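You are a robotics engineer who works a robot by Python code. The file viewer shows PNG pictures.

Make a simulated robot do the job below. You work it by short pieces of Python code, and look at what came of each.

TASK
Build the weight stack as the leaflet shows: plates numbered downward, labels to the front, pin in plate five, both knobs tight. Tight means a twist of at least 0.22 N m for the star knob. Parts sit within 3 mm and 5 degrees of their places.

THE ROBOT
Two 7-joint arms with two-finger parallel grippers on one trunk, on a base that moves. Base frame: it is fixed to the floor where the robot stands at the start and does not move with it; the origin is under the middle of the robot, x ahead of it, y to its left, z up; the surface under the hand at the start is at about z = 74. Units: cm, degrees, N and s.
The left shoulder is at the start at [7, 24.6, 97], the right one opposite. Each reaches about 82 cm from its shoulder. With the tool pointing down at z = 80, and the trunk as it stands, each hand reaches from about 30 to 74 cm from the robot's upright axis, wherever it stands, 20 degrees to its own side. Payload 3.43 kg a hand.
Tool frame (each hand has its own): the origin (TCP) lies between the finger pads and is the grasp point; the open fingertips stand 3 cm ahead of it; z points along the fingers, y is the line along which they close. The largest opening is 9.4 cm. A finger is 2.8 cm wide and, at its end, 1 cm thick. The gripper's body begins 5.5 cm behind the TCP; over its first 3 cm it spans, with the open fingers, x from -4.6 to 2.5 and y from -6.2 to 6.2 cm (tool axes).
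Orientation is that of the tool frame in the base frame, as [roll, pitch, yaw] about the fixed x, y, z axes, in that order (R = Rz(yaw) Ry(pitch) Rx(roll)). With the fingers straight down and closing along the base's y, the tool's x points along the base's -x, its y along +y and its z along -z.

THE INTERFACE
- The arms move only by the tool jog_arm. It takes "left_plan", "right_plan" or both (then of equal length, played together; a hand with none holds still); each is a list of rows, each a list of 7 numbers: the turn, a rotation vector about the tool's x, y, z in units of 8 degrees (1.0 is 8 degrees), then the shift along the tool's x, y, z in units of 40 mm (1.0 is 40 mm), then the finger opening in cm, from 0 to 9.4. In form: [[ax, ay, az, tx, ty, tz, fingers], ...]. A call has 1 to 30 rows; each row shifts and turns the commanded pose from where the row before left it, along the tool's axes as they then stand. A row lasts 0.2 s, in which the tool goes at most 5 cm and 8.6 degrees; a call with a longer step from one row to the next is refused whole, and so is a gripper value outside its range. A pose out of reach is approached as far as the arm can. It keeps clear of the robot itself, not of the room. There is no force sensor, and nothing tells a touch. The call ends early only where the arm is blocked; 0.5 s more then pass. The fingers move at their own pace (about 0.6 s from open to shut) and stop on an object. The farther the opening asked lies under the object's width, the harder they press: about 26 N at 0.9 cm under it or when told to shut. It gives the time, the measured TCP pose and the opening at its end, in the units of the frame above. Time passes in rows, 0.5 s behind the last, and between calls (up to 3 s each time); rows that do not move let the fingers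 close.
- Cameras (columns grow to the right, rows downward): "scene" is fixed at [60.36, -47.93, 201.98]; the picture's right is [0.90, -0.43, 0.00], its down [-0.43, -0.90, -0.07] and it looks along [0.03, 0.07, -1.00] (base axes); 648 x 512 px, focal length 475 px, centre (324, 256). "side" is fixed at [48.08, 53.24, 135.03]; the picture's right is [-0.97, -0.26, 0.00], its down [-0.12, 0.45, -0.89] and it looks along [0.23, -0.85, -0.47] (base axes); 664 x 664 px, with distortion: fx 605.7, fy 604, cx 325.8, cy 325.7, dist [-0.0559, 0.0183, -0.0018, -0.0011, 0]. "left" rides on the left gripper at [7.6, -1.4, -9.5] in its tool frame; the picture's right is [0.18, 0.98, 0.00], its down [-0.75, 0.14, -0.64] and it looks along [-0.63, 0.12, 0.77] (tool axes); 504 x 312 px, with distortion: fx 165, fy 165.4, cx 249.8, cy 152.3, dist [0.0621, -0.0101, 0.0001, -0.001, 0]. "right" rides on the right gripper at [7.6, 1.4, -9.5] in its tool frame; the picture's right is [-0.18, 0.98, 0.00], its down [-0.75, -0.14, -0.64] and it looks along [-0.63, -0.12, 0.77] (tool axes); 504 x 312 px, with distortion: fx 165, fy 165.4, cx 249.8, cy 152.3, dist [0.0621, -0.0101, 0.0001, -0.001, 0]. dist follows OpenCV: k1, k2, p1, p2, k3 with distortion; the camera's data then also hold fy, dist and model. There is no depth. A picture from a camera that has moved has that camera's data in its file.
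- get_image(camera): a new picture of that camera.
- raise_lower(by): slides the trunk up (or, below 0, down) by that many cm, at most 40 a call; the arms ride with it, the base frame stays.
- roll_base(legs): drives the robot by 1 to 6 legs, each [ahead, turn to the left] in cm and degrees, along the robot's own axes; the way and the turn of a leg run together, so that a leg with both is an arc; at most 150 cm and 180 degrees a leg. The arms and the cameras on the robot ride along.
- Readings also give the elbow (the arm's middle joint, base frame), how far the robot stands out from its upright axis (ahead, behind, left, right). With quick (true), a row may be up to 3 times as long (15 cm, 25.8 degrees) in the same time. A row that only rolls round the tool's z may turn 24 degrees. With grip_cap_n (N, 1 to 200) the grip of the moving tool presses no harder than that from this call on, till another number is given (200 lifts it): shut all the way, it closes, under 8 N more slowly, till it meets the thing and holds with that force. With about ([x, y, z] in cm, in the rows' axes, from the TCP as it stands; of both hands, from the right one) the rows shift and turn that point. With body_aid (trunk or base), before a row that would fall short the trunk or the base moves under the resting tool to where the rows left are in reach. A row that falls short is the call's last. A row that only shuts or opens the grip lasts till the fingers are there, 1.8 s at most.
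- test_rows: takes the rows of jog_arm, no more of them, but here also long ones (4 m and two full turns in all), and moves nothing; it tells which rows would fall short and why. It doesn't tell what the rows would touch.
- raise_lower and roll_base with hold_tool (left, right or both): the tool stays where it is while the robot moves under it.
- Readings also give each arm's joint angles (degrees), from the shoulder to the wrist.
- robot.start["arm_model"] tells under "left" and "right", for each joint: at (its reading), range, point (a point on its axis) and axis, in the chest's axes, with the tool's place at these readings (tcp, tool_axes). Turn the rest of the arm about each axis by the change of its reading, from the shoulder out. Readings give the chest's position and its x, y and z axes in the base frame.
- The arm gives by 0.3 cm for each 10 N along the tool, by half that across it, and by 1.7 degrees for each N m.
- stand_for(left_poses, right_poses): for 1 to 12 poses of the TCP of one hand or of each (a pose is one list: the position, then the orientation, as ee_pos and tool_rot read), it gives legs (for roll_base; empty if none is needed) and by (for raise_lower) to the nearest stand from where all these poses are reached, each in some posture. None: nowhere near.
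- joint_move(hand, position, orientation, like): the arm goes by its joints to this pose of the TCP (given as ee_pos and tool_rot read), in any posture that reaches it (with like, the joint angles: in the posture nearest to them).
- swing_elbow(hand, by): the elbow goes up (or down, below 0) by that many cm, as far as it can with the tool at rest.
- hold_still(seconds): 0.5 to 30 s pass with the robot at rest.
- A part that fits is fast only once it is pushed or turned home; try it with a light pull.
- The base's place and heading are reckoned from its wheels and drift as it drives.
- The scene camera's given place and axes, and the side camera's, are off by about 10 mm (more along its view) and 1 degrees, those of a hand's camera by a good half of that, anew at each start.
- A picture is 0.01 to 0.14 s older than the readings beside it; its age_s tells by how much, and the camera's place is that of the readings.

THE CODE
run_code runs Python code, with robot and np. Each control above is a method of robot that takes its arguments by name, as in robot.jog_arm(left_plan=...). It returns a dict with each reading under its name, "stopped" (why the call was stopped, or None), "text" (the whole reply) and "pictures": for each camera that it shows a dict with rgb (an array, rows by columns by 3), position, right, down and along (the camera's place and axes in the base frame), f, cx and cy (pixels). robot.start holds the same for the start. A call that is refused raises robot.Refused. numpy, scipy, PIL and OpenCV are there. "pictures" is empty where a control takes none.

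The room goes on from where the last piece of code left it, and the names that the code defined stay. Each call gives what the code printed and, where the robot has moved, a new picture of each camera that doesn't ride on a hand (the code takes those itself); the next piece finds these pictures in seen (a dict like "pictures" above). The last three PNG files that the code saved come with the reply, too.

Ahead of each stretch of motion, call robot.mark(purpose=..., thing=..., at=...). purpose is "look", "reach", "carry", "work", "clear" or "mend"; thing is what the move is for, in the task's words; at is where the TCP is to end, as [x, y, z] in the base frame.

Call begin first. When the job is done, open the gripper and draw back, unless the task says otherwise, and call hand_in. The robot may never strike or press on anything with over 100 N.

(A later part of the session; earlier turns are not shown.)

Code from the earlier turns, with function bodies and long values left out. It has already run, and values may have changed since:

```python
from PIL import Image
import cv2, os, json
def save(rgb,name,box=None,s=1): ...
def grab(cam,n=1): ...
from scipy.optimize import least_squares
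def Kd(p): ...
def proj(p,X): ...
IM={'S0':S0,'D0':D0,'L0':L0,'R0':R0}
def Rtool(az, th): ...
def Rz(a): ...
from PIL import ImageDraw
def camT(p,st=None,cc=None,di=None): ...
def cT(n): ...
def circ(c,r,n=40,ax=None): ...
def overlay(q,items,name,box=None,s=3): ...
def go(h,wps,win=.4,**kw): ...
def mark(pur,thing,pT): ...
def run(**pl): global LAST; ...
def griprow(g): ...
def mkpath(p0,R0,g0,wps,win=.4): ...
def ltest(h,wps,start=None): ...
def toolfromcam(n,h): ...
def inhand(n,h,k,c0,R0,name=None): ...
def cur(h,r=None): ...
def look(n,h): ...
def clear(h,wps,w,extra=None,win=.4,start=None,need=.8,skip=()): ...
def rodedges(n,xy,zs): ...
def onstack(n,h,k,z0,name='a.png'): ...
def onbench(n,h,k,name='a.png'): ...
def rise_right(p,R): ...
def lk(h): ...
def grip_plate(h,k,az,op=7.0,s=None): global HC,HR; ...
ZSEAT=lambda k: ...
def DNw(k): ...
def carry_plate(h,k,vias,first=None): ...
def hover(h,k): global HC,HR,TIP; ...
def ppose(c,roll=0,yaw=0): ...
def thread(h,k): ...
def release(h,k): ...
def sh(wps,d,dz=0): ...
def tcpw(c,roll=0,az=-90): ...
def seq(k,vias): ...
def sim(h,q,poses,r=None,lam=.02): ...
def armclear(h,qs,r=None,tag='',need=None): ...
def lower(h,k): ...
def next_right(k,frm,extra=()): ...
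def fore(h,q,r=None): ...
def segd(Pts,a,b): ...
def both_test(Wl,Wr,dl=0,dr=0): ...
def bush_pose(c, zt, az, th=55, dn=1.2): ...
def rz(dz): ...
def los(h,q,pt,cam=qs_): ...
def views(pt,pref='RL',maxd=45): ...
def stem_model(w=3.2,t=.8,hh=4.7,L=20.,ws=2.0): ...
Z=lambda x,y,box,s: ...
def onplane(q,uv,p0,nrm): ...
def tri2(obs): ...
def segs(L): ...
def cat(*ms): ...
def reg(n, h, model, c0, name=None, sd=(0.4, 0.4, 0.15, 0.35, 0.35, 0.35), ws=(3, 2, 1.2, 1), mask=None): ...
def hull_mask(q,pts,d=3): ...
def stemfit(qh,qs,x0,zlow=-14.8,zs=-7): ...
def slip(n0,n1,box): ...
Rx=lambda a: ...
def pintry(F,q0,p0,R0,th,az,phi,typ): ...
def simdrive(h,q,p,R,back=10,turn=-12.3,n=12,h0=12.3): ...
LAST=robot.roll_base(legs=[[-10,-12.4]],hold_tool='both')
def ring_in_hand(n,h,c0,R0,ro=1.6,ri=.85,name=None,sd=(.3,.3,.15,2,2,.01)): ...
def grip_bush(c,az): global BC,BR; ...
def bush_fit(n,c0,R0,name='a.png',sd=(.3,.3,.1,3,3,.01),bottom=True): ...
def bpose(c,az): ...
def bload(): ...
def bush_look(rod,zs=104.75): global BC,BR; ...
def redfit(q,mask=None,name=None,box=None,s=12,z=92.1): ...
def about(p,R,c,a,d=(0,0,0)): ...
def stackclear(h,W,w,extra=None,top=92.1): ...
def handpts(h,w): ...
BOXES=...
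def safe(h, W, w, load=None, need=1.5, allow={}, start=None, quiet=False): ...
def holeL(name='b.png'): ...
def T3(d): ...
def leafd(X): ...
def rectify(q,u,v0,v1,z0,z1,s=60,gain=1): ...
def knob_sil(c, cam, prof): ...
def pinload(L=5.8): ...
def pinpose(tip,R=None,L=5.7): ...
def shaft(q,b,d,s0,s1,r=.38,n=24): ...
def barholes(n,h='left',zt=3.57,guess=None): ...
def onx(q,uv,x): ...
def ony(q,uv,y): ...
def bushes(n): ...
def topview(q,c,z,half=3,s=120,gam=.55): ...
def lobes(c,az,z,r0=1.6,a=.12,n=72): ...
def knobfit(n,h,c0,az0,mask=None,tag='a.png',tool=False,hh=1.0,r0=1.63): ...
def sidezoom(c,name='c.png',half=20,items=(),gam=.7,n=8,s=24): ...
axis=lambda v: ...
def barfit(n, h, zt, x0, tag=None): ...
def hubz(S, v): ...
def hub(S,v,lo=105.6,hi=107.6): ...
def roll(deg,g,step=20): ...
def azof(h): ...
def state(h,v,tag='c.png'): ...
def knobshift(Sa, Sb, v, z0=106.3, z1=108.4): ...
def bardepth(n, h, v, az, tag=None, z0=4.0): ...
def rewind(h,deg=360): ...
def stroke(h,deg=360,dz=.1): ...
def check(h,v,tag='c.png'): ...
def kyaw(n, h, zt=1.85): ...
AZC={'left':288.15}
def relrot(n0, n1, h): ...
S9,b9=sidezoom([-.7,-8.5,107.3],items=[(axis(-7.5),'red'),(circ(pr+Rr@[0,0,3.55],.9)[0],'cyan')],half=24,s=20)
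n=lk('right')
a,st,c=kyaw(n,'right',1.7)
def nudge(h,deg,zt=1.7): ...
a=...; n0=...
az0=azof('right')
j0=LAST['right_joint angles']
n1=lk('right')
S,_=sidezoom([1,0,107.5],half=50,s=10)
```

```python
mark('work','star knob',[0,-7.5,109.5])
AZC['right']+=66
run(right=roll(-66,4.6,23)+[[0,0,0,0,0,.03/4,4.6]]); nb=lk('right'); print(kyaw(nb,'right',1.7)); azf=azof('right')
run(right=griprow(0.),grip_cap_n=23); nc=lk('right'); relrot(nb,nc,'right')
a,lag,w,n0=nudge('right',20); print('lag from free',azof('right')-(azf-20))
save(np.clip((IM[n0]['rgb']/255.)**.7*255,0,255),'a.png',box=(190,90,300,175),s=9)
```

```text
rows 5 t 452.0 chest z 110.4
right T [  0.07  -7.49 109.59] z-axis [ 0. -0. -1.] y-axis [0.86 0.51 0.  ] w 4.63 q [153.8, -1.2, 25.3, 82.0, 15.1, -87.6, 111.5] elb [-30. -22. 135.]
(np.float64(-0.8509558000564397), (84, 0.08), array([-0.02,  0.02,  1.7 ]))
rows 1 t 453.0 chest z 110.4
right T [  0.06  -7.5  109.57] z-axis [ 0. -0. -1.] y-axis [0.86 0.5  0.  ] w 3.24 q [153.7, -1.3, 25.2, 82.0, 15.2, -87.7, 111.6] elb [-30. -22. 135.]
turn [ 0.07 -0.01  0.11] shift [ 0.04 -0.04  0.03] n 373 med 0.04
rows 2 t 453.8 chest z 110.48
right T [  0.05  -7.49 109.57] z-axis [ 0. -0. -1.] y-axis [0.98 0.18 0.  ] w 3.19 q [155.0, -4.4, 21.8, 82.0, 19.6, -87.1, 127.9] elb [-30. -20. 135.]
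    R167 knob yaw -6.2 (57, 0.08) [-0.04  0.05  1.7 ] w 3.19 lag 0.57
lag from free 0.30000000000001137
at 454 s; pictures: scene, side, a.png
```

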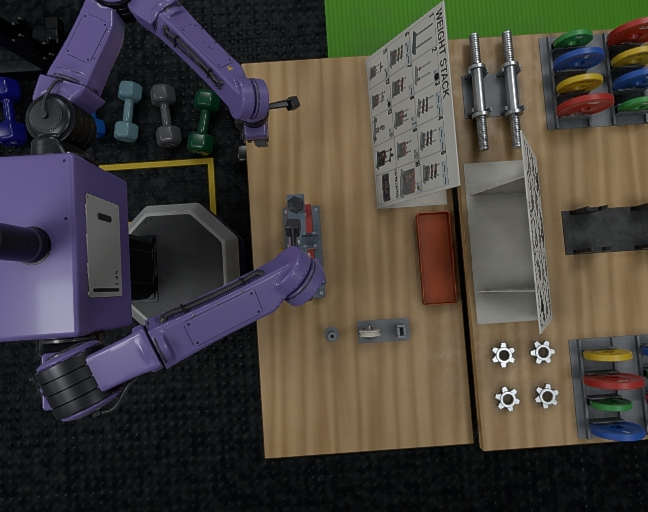

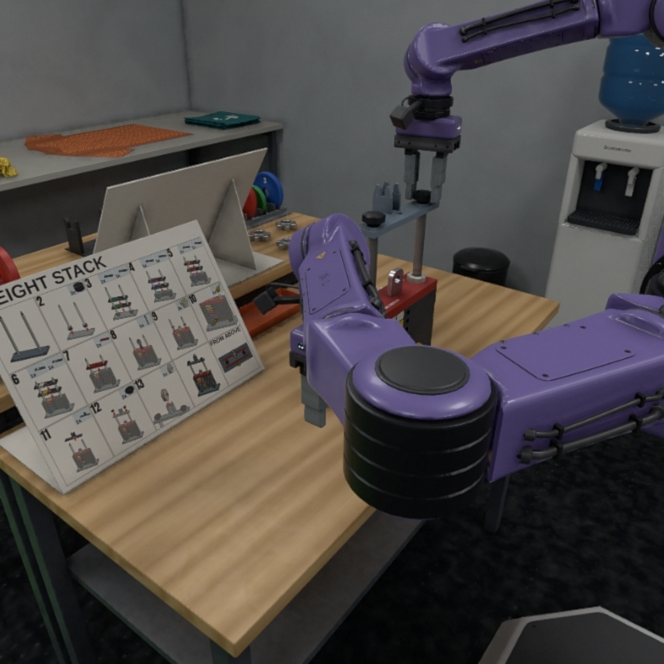

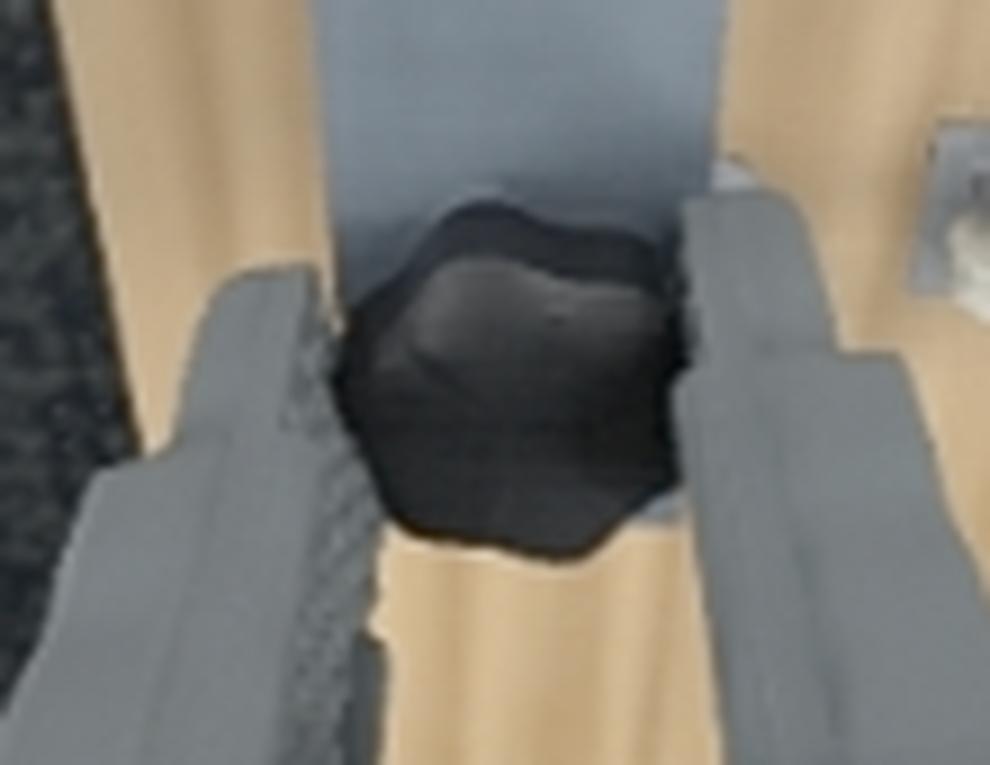

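```python
AZC['right']-=15; run(right=roll(15,0.,6)); n0=lk('right'); print(kyaw(n0,'right',1.7),LAST['right_width'],'lag from free',azof('right')-(azf-35)); az0=azof('right'); j0=LAST['right_joint angles']
mark('clear','star knob',[0,-7.5,109.5])
run(right=griprow(4.6)); n1=lk('right'); print(kyaw(n1,'right',1.7)); relrot(n0,n1,'right'); print(az0-azof('right'),np.round(np.array(LAST['right_joint angles'])-j0,1))
save(np.hstack([IM[n0]['rgb'][:200,130:350],IM[n1]['rgb'][:200,130:350]]),'a.png',s=3)
```

```text
rows 4 t 455.0 chest z 110.48
right T [  0.06  -7.46 109.57] z-axis [-0. -0. -1.] y-axis [ 1.   -0.07 -0.  ] w 3.14 q [156.0, -7.4, 18.7, 81.9, 24.1, -87.1, 139.7] elb [-31. -19. 135.]
(np.float64(-16.246348375070795), (58, 0.07), array([-0.08,  0.04,  1.7 ])) 3.14 lag from free 0.5999999999999801
rows 1 t 455.6 chest z 110.48
right T [  0.09  -7.44 109.55] z-axis [-0. -0. -1.] y-axis [ 1.   -0.08 -0.  ] w 4.56 q [156.0, -7.5, 18.6, 81.8, 24.3, -87.1, 140.2] elb [-31. -19. 135.]
(np.float64(-16.757191051942158), (88, 0.08), array([-0.11,  0.03,  1.7 ]))
turn [ 0.02 -0.01  0.65] shift [0.04 0.02 0.01] n 270 med 0.04
0.6999999999999886 [ 0.  -0.1 -0.1 -0.1  0.2  0.   0.5]
at 456 s; pictures: scene, side, a.png
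```

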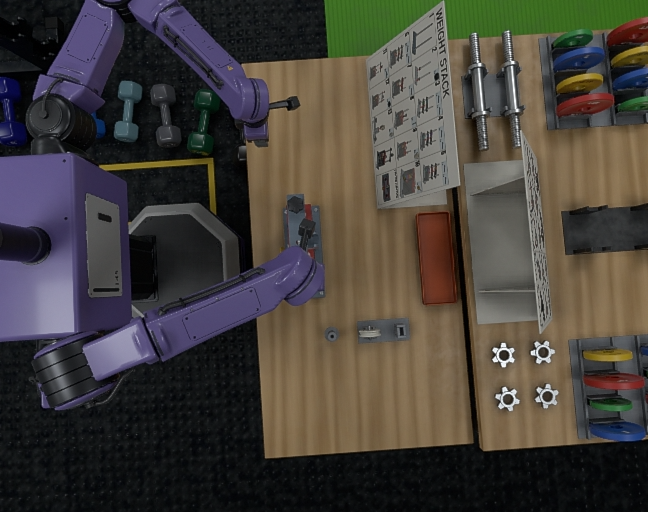

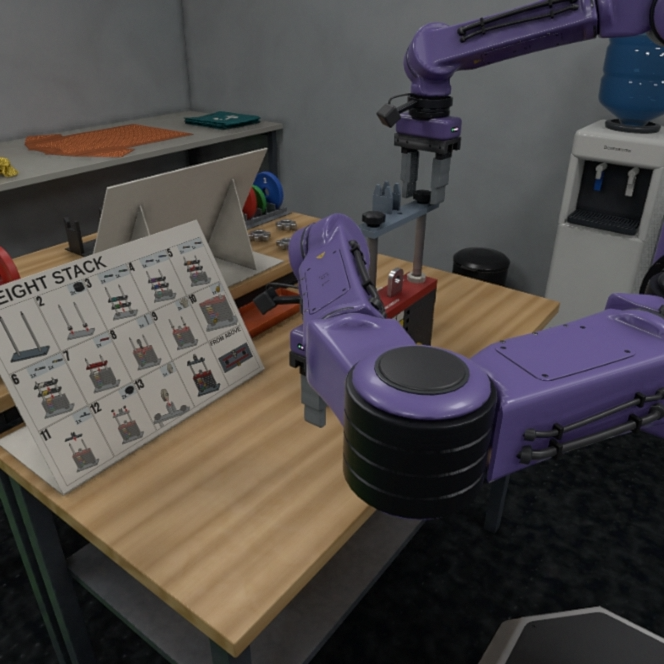

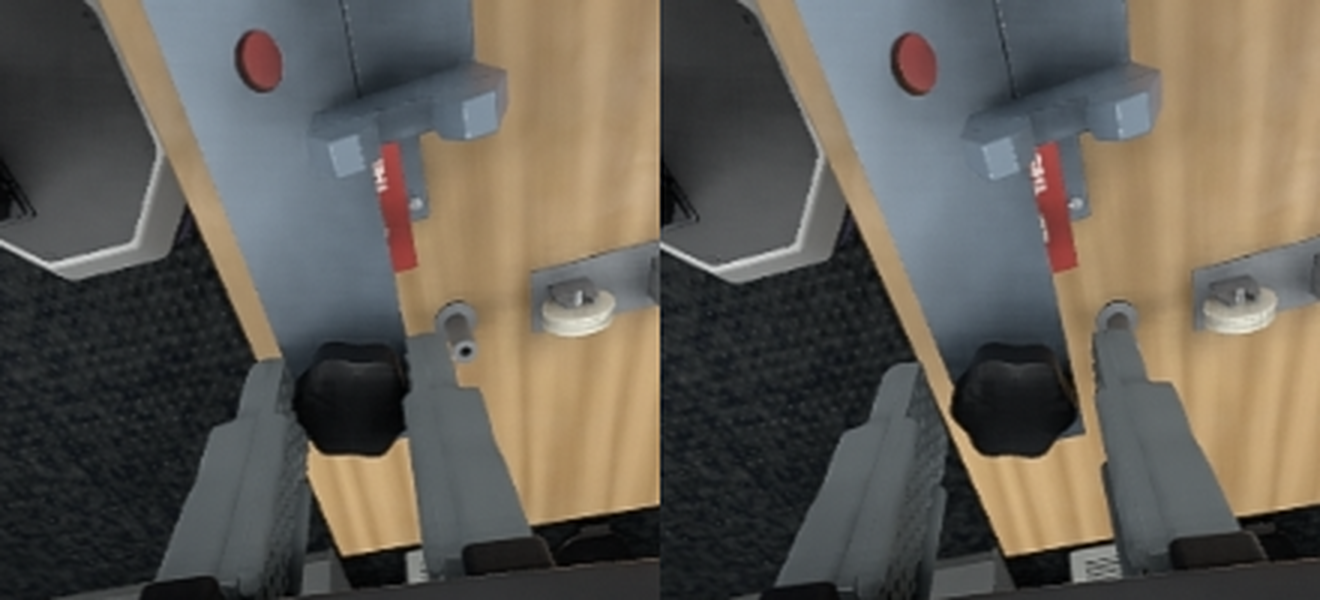

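```python
BOXES['knobR']=([-1.75,-9.25,106],[1.75,-5.75,108.1])
pc0=np.array([14,-22.5,78.5]); V=sorted(views(pc0),key=lambda t:t[1]); print(V[:14])
tiles=[]
for n,d,uv,pos in V[:12]:
    q=cT(n); hw=int(4.6*165/d)+6; b=(int(uv[0])-hw,int(uv[1])-hw,int(uv[0])+hw,int(uv[1])+hw); im=Image.fromarray(q['rgb']).crop(b).resize((330,330),Image.BICUBIC); ImageDraw.Draw(im).text((3,3),n,fill='yellow'); tiles.append(np.array(im))
save(np.vstack([np.hstack(tiles[i:i+4]) for i in(0,4,8)]),'a.png')
S=camT(grab('side',12)); save(S['rgb'],'b.png',box=(130,335,235,430),s=10)
C=camT(grab('scene',12)); save(C['rgb'],'c.png',box=(350,310,420,352),s=16)
```

```text
[('R100', 16.1, array([134., 103.]), array([  7., -36.,  82.])), ('R101', 16.1, array([134., 103.]), array([  7., -36.,  82.])), ('R88', 16.8, array([117.,  22.]), array([  8., -35.,  87.])), ('R76', 17.6, array([119.,  30.]), array([  7., -36.,  87.])), ('R86', 17.6, array([118.,  29.]), array([  7., -36.,  87.])), ('R90', 17.7, array([120.,  33.]), array([  7., -36.,  87.])), ('R99', 17.7, array([120.,  33.]), array([  7., -36.,  87.])), ('R74', 17.8, array([119.,  33.]), array([  7., -36.,  87.])), ('R83', 17.8, array([117.,  29.]), array([  7., -36.,  87.])), ('R72', 17.9, array([118.,  32.]), array([  7., -36.,  87.])), ('R29', 31.2, array([10., 26.]), array([ 37., -24., 100.])), ('L84', 37.8, array([315.,  84.]), array([ -3.,  -5., 107.])), ('L85', 37.8, array([317.,  84.]), array([ -3.,  -5., 108.])), ('L82', 38.6, array([313.,  87.]), array([ -3.,  -5., 108.]))]
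at 456 s; pictures: a.png, b.png, c.png
```

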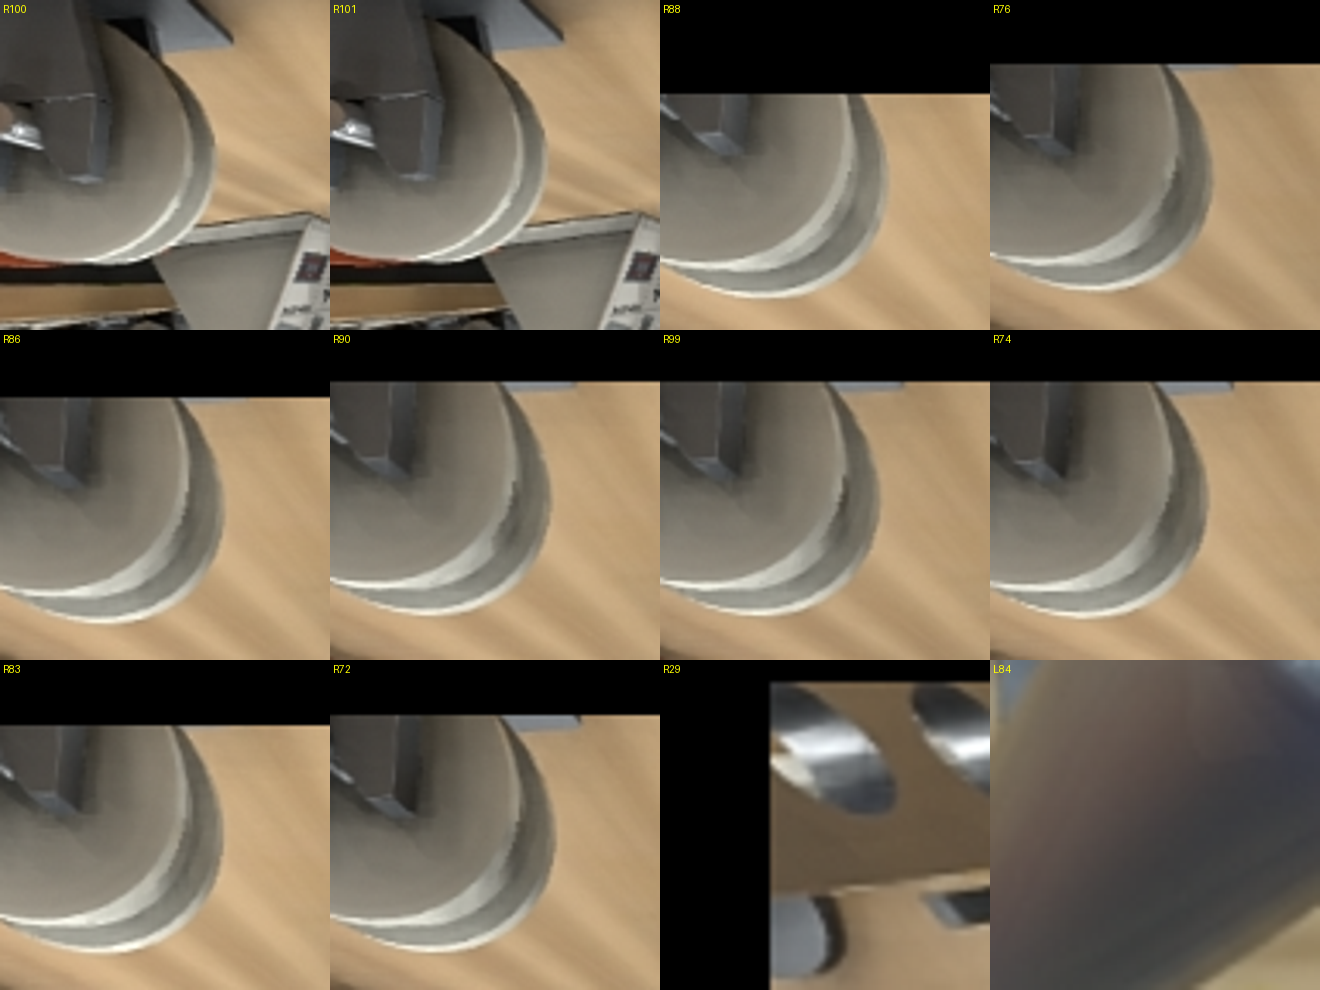

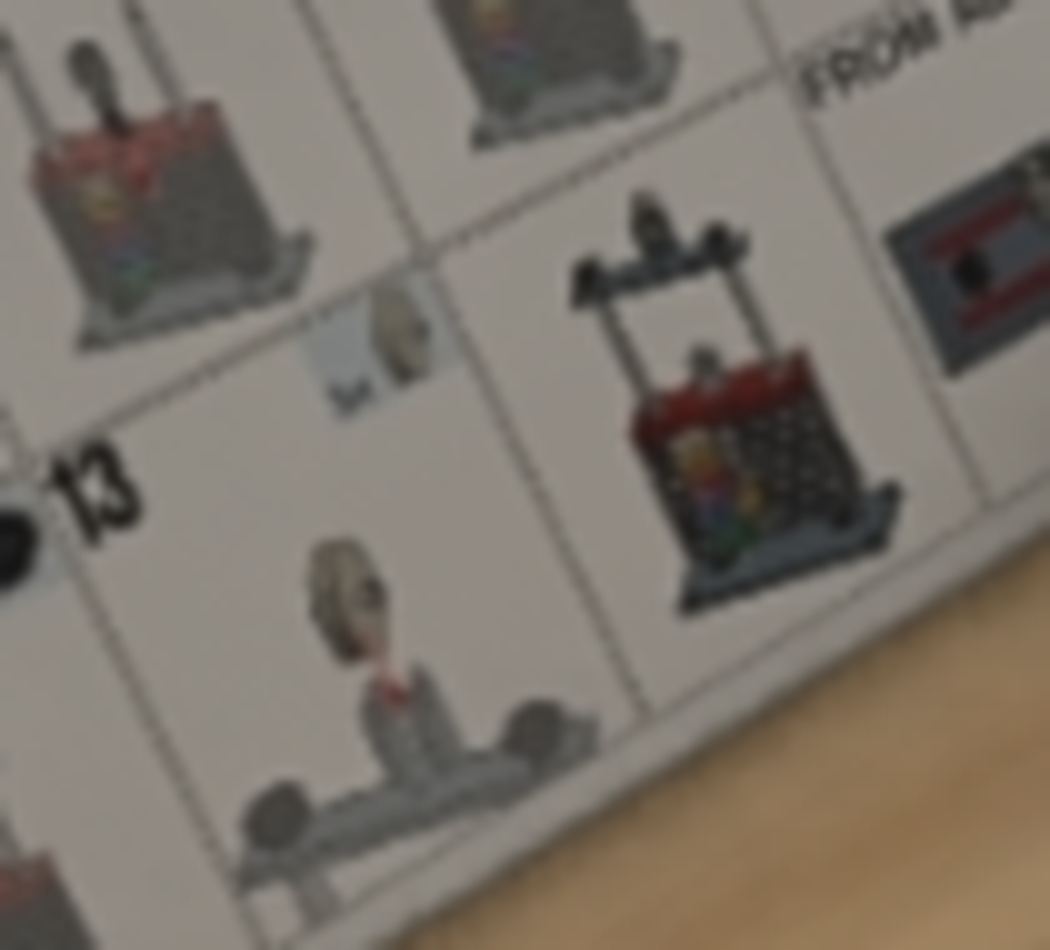

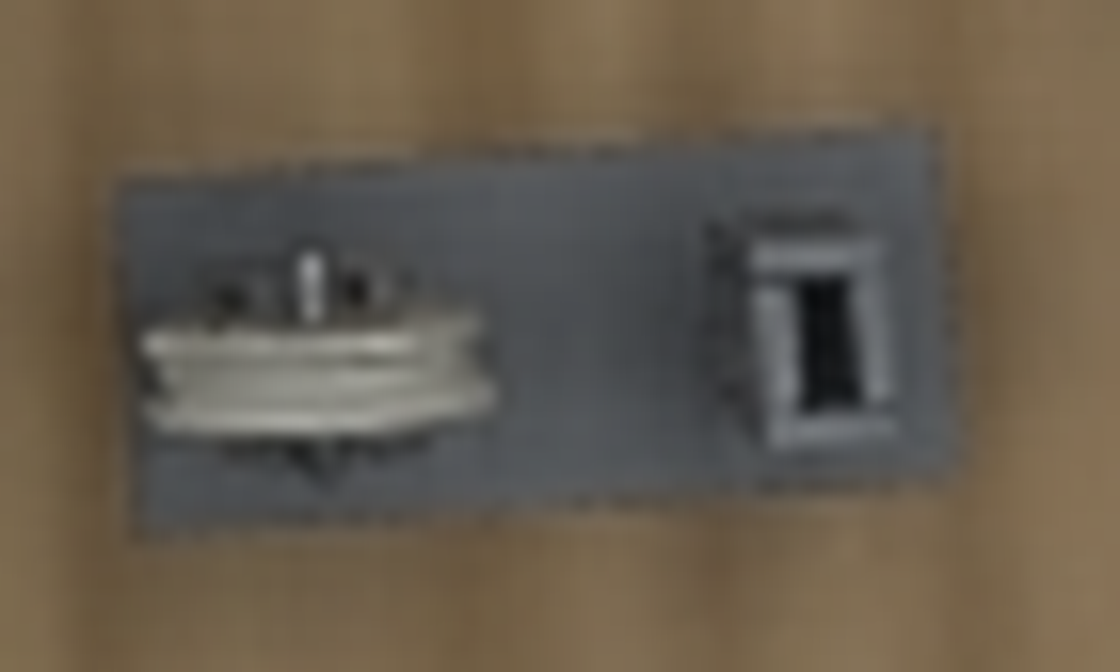

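```python
def topv(q,c,z,hu=4,hv=3,s=110,gam=.8):
    U,V=np.meshgrid(np.linspace(c[0]+hu,c[0]-hu,int(2*hu*s)),np.linspace(c[1]+hv,c[1]-hv,int(2*hv*s)),indexing='ij')
    uv=proj(q,np.c_[U.ravel(),V.ravel(),np.full(U.size,z)]).reshape(*U.shape,2).astype(np.float32)
    im=cv2.remap(q['rgb'],uv[...,0],uv[...,1],cv2.INTER_CUBIC); im=np.clip((im/255.)**gam*255,0,255).astype(np.uint8)
    im[im.shape[0]//2,::6]=(0,255,0); im[::6,im.shape[1]//2]=(0,255,0); return im
save(topv(C,[14,-22.5],78.5),'c.png')
AXV=np.array([[1.,0,0],[0,0,1],[0,1,0]]).T
def pul(c,r=2.7,t=.8,yaw=0,ax=1.75,ra=.3):
    R=Rz(yaw); c=np.array(c,float)
    return [(circ(c+R@[0,s*t,0],r,60,R@AXV)[0],col) for s,col in((-1,'lime'),(1,'red'))]+[(circ(c+R@[0,s*ax,0],ra,12,R@AXV)[0],'cyan') for s in(-1,1)]
q=cT('R100'); overlay(q,[(proj(q,P),col) for P,col in pul(pc0)],'a.png',box=(40,20,200,170),s=6)
q=cT(n1); uv=proj(q,pc0)[0]; overlay(q,[(proj(q,P),col) for P,col in pul(pc0)],'b.png',box=(int(uv[0])-25,int(uv[1])-25,int(uv[0])+25,int(uv[1])+25),s=18)
```

```text
at 456 s; pictures: c.png, a.png, b.png
```

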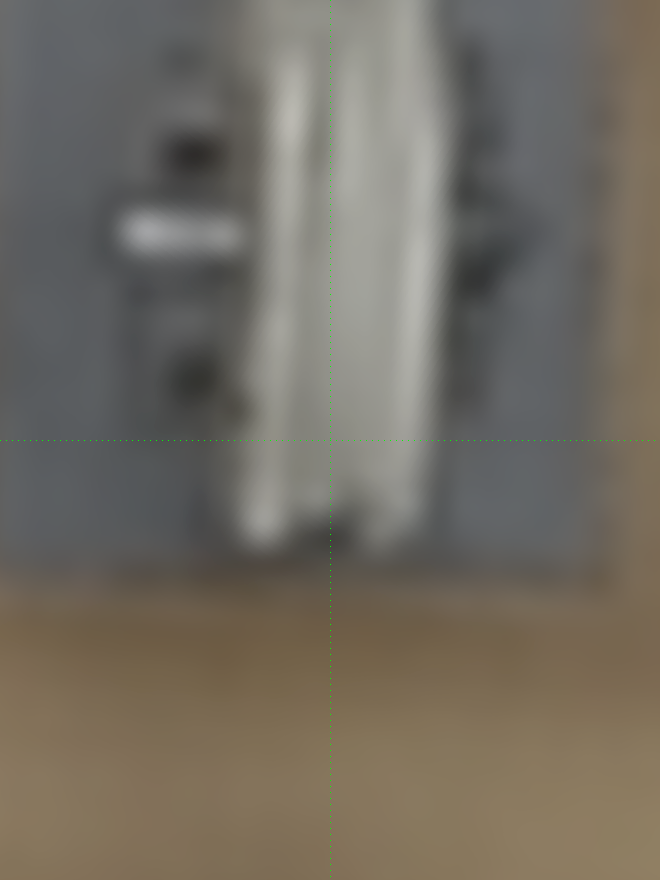

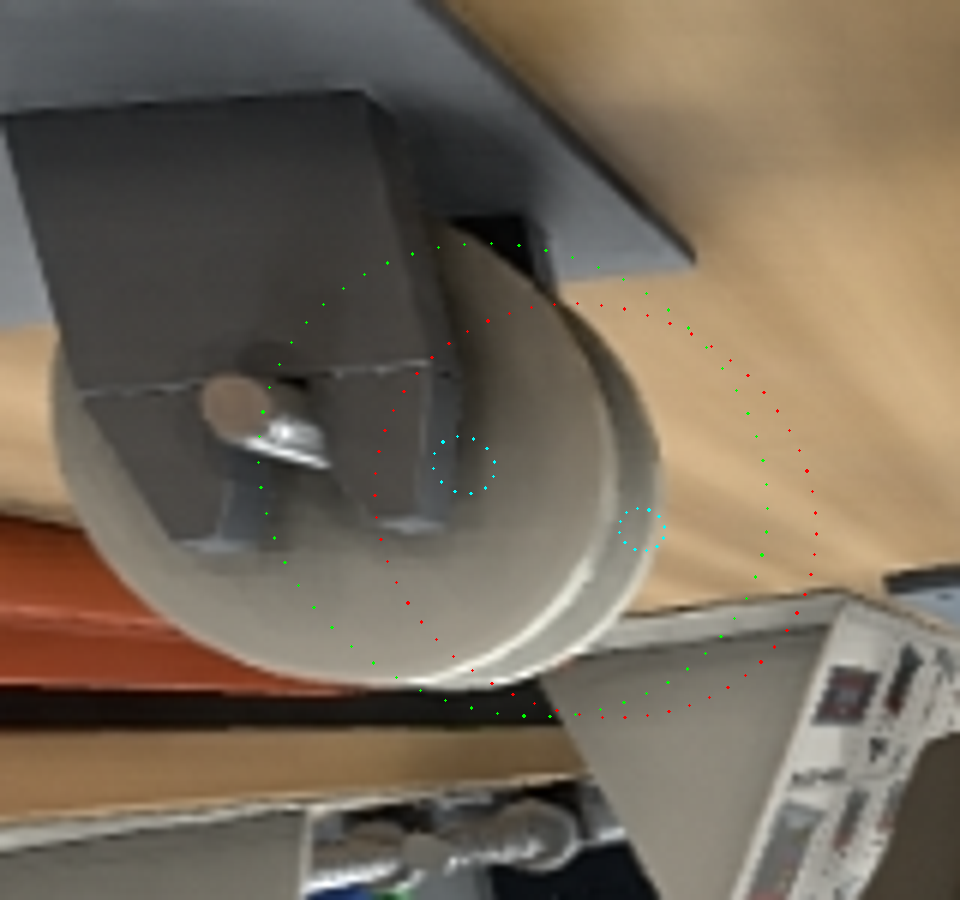

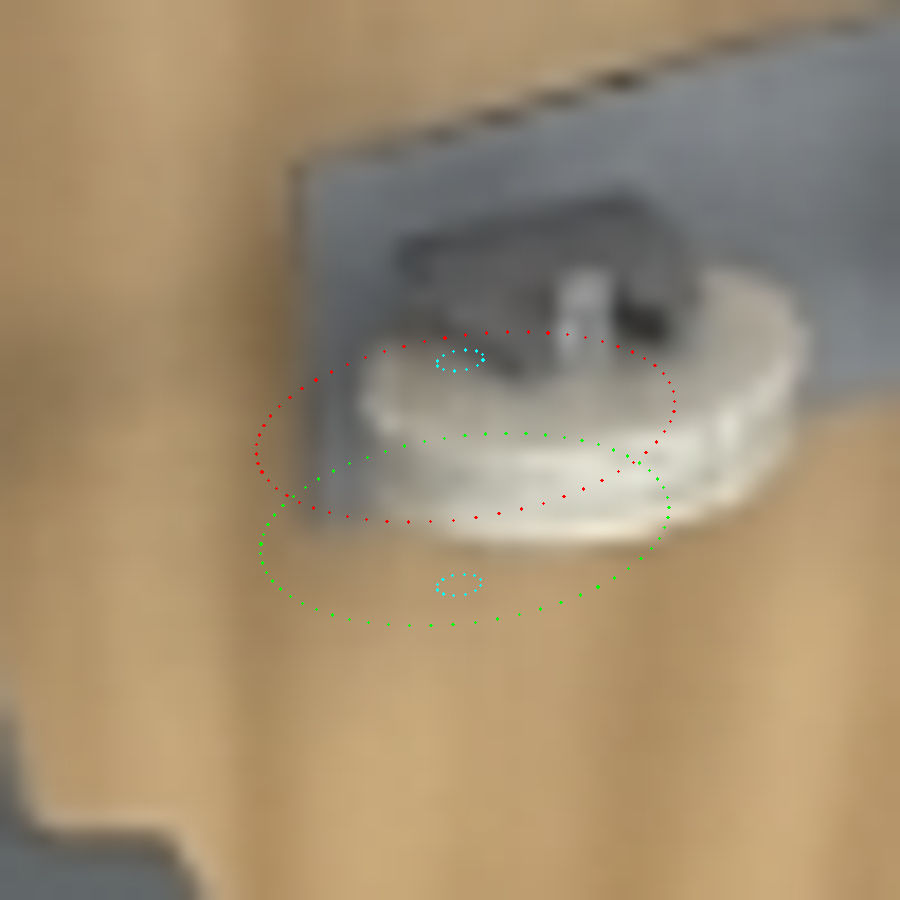

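```python
qa,qb,qc=cT('R100'),cT(n1),cT('R72'); uvb=proj(qb,pc0)[0]; bb=(int(uvb[0])-25,int(uvb[1])-25,int(uvb[0])+25,int(uvb[1])+25); ba=(40,20,200,170)
obs=[(qa,-1,[Z(*p,ba,6) for p in[(52,400),(75,495),(130,587),(220,655),(330,687),(470,668),(560,600),(605,490),(590,375),(550,300),(480,240)]]),
     (qa,1,[Z(*p,ba,6) for p in[(600,335),(650,420),(661,490),(640,575),(580,650),(500,685)]]),
     (qb,1,[Z(*p,bb,18) for p in[(362,400),(385,348),(720,266),(785,290),(806,335)]]),
     (qb,-1,[Z(*p,bb,18) for p in[(430,535),(540,547),(650,538),(740,505),(790,450)]])]
def res(x):
    c,yaw,r,t,ax=x[:3],x[3],x[4],x[5],x[6]; R=Rz(yaw); out=[]
    for q,s,pts in obs:
        uv=proj(q,circ(c+R@[0,s*t,0],r,720,R@AXV)[0]); out+=[np.linalg.norm(uv-np.ravel(p),axis=1).min()*(1 if q is qa else 2) for p in pts]
    out+=list((proj(qa,c+R@[0,-ax,0])[0]-np.ravel(Z(238,407,ba,6))))
    e=c+R@[0,ax,0]; out+=list((proj(C,e)[0]-proj(C,np.array([15.89,-20.6,78.5]))[0])*3)
    out+=list((proj(qb,e)[0]-np.ravel(Z(585,280,bb,18)))*1.5)
    out+=[(yaw+1.5)/1.]
    return np.array(out)
s=least_squares(res,[15.9,-22.5,77.7,-1.5,2.8,.8,1.9],loss='soft_l1',diff_step=1e-4); xp=s.x; print(xp.round(2),abs(s.fun).round(1))
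PU=pul(xp[:3],xp[4],xp[5],xp[3],xp[6])
overlay(qa,[(proj(qa,P),col) for P,col in PU],'a.png',box=(40,20,200,170),s=6)
overlay(qb,[(proj(qb,P),col) for P,col in PU],'b.png',box=(bb[0]+8,bb[1],bb[2]+8,bb[3]-8),s=18)
overlay(C,[(proj(C,P),col) for P,col in PU],'c.png',box=(352,315,390,347),s=26)
```

```text
[ 15.99 -22.37  77.66   0.79   2.88   0.6    1.8 ] [0.2 0.6 0.3 0.4 0.4 0.2 0.1 0.3 0.1 0.5 0.3 0.4 0.1 0.1 0.3 0.3 0.2 0.8 0.9 0.9 0.4 1.6 0.2 0.3 0.1 0.1 1.7 0.5 0.1 0.2 1.3 0.4 0.5 2.3]
at 456 s; pictures: a.png, b.png, c.png
```

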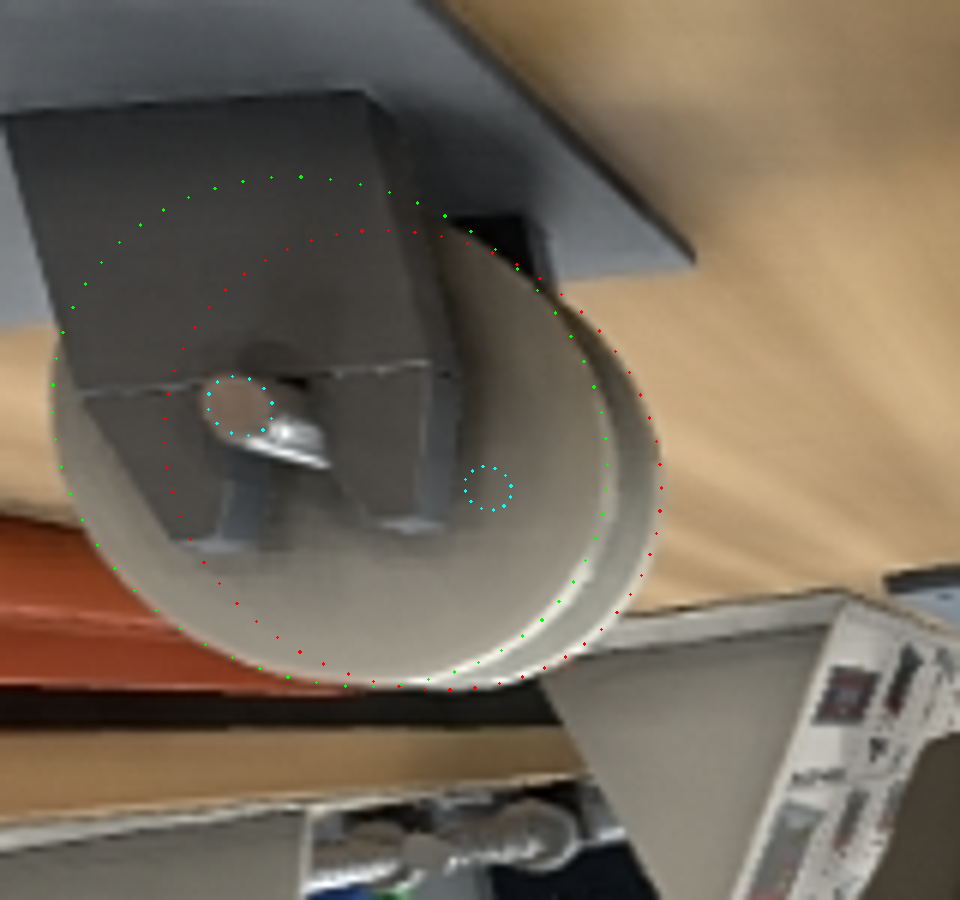

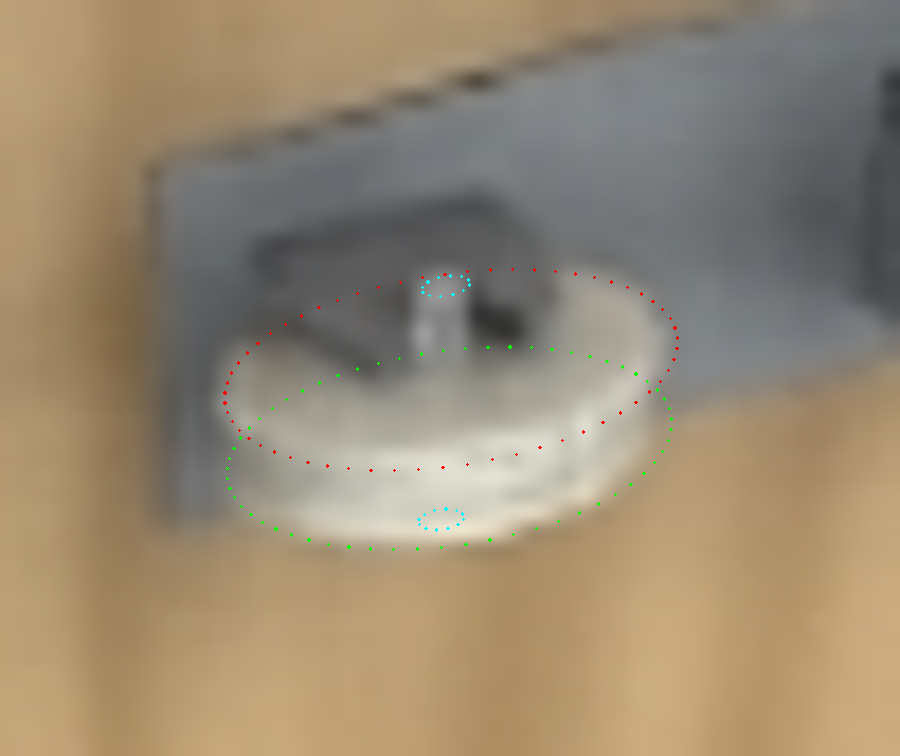

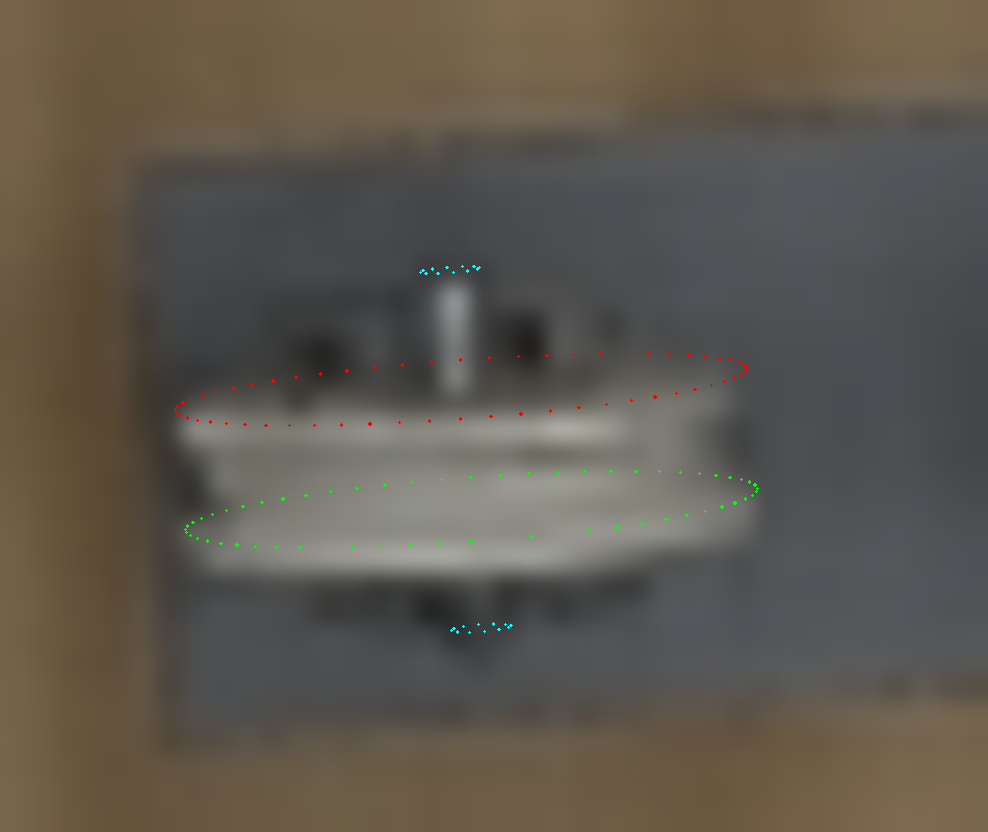

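```python
BOXES['pulley']=([13.05,-23.35,74],[18.85,-21.65,80.55]); BOXES['cradle']=([14.1,-24.3,74],[17.8,-20.6,79.1])
pr,Rr=cur('right'); qR=np.array(LAST['right_joint angles']); a0=azof('right'); print(a0)
WR=[(pr+[0,0,3.6],Rr,None,7),(np.array([2,-11,114]),Rtool(a0+14,0),None,14),(np.array([12,-21,108]),Rtool(a0+55,0),3.8,20),(np.array([15.9,-22.5,92]),Rtool(179.5,0),None,20),(np.array([15.95,-22.5,85.2]),Rtool(179.5,0),None,12)]
safe('right',WR,4.6,need=1.5,allow={'fingers-knobR':.1,'fingers-bar':.3,'fingers-rodR':1})
assert ltest('right',WR+[(np.array([15.95,-22.5,82.2]),Rtool(179.5,0)),(np.array([15.5,-22.5,90]),Rtool(179.5,0)),(np.array([9,-16,115]),Rtool(180,0)),(np.array([2.55,0,119]),Rtool(180,0)),(np.array([2.55,0,113.5]),Rtool(180,0))])
ps,gs=mkpath(pr,Rr,4.6,WR); qs=sim('right',qR,ps); armclear('right',qs,need=1.5)
mark('reach','pulley',[15.95,-22.5,82.2])
go('right',WR)
NP0=lk('right'); q=cT(NP0); PU=pul([15.95,-22.5,77.66],2.85,.8,0,1.8)
overlay(q,[(proj(q,P),col) for P,col in PU],'a.png',box=(190,60,310,170),s=9)
```

```text
85.26827464172838
gaps {'fingers-bar': (0.63, 0), 'fingers-knobR': (0.4, 3), 'fingers-rodR': (1.48, 0), 'fingers-pulley': (2.19, 21)}
right every row is in reach
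 arm {} joint margin [ 13.  16. 118.  33. 138.  63.  30.] end q [100.   8.  28.  35.  -7. -83.  33.] elb [-16. -26. 113.]
rows 20 t 460.0 chest z 110.48
right T [ 16.01 -22.66  85.43] z-axis [ 0.01 -0.   -1.  ] y-axis [ 0.02  1.   -0.  ] w 3.75 q [101.5, 7.8, 25.9, 35.7, -5.5, -82.1, 33.1] elb [-16. -26. 114.]
at 460 s; pictures: scene, side, a.png
```

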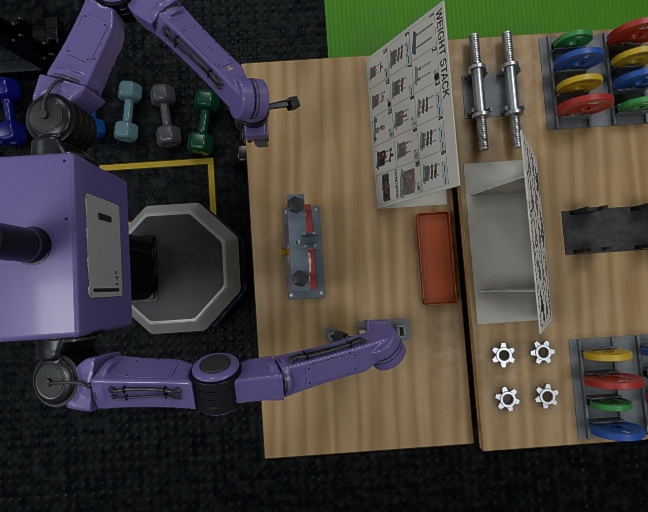

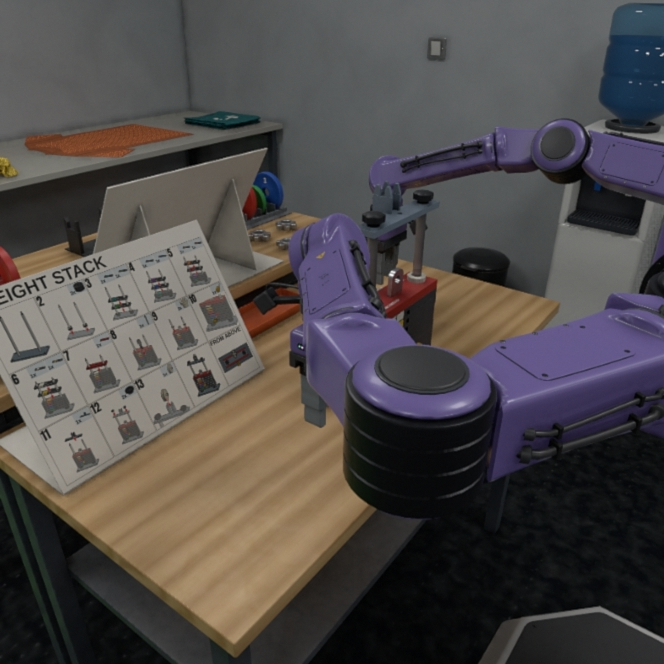

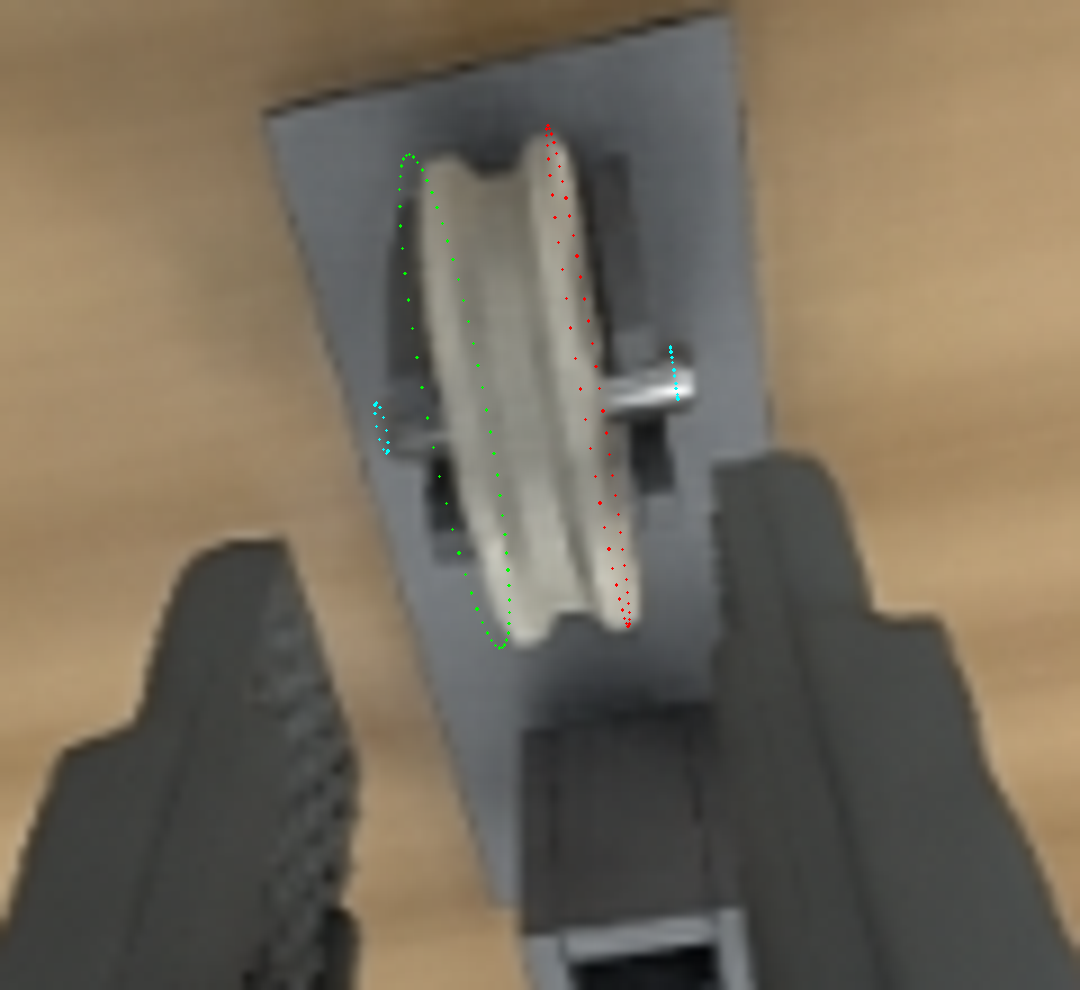

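```python
qd=cT(NP0); bd=(190,60,310,170)
obs2=obs[:2]+[(qd,-1,[Z(*p,bd,9) for p in[(421,200),(425,300),(440,400),(466,520),(497,610)]]),(qd,1,[Z(*p,bd,9) for p in[(572,160),(587,260),(601,360),(622,460),(638,550),(641,600)]])]
def res(x):
    c,yaw,r,t,ax=x[:3],x[3],x[4],x[5],x[6]; R=Rz(yaw); out=[]
    for q,s,pts in obs2:
        tt=t-.12 if q is qa and s>0 else t; rr=r-.06 if q is qd else r
        uv=proj(q,circ(c+R@[0,s*tt,0],rr,1440,R@AXV)[0]); out+=[np.linalg.norm(uv-np.ravel(p),axis=1).min()*(.6 if q is qa else 2) for p in pts]
    out+=list((proj(qa,c+R@[0,-ax,0])[0]-np.ravel(Z(238,407,ba,6))))
    out+=list((proj(qd,c+R@[0,ax,0])[0]-np.ravel(Z(693,384,bd,9)))*2)
    for s,sg,p in((-1,-1,(440,155)),(1,-1,(548,131)),(-1,1,(526,645)),(1,1,(620,630))):
        uv=proj(qd,circ(c+R@[0,s*(t-.2),0],r,720,R@AXV)[0]); out.append(((uv[:,1].max() if sg>0 else uv[:,1].min())-np.ravel(Z(*p,bd,9))[1])*2)
    return np.array(out)
s=least_squares(res,[16,-22.35,77.66,0,2.85,.8,1.8],loss='soft_l1',diff_step=1e-4); xp=s.x; print(xp.round(2),abs(s.fun).round(1))
pr,Rr=cur('right'); print('tool',(Rr.T@(xp[:3]-pr)).round(2),azof('right'))
for nm,p in dict(prong1=(172,542),prong1b=(217,541),prong2=(377,525),prong2b=(420,521),sh1=(82,396),sh2=(428,362)).items(): print(nm,onplane(qa,Z(*p,ba,6),np.array([0,xp[1]-1.45,0]),np.array([0,1.,0])).round(2))
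# the fork, from the side camera and the hand pictures
S=camT(grab('side',12))
def rect2(q,v,u0,u1,z0,z1,s=110,gam=.7):
    U,Zz=np.meshgrid(np.linspace(u1,u0,int((u1-u0)*s)),np.linspace(z1,z0,int((z1-z0)*s))); uv=proj(q,np.c_[U.ravel(),np.full(U.size,v),Zz.ravel()]).reshape(*U.shape,2).astype(np.float32)
    im=np.clip((cv2.remap(q['rgb'],uv[...,0],uv[...,1],cv2.INTER_CUBIC)/255.)**gam*255,0,255).astype(np.uint8)
    for z in np.arange(np.ceil(z0),z1): im[int((z1-z)*s),::8]=(255,0,0)
    im[::6,int((u1-2.55)*s)]=(0,255,0); return im
save(np.hstack([rect2(camT(S9),1.45,0,5,105.5,111.5),rect2(cT('L150'),1.45,0,5,105.5,111.5)]),'a.png')
save(IM['L150']['rgb'],'b.png',box=(165,0,275,85),s=10)
```

```text
[ 15.97 -22.34  77.71   0.34   2.83   0.77   1.88] [0.7 1.1 0.4 0.1 0.2 0.5 0.5 0.6 0.7 1.  0.4 0.1 0.1 0.3 0.5 0.1 0.  0.7 0.4 0.6 0.6 0.3 0.8 0.2 1.  0.2 0.8 0.2 0.6 0.4 0.4 2.7 0.4 0.1 0.1 0.1]
tool [0.08 0.28 7.66] 178.96827464172839
prong1 [ 17.29 -23.79  78.84]
prong1b [ 16.87 -23.79  78.88]
prong2 [ 15.29 -23.79  78.89]
prong2b [ 14.86 -23.79  78.9 ]
sh1 [ 17.74 -23.79  77.26]
sh2 [ 14.39 -23.79  77.22]
Traceback (most recent call last):
  File "code216", line 23, in <module>
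    save(np.hstack([rect2(camT(S9),1.45,0,5,105.5,111.5),rect2(cT('L150'),1.45,0,5,105.5,111.5)]),'a.png')
                          ~~~~^^^^
  File "code13", line 10, in camT
    cam=p['cam']; s=(ST[p.get('stand',0) if cam in('left','right') else 0] if st is None else st); cc=CC[cam] if cc is None else cc
        ~^^^^^^^
KeyError: 'cam'
at 460 s; pictures: none, as the robot has not moved
```

```python
save(np.hstack([rect2(S9,1.45,0,5,105.5,111.5),rect2(S9,-1.0,0,5,105.5,111.5)]),'a.png')
save(IM['L150']['rgb'],'b.png',box=(165,0,275,85),s=10)
save(IM[n1]['rgb'],'c.png',box=(215,0,315,80),s=10)
```

```text
at 460 s; pictures: a.png, b.png, c.png
```

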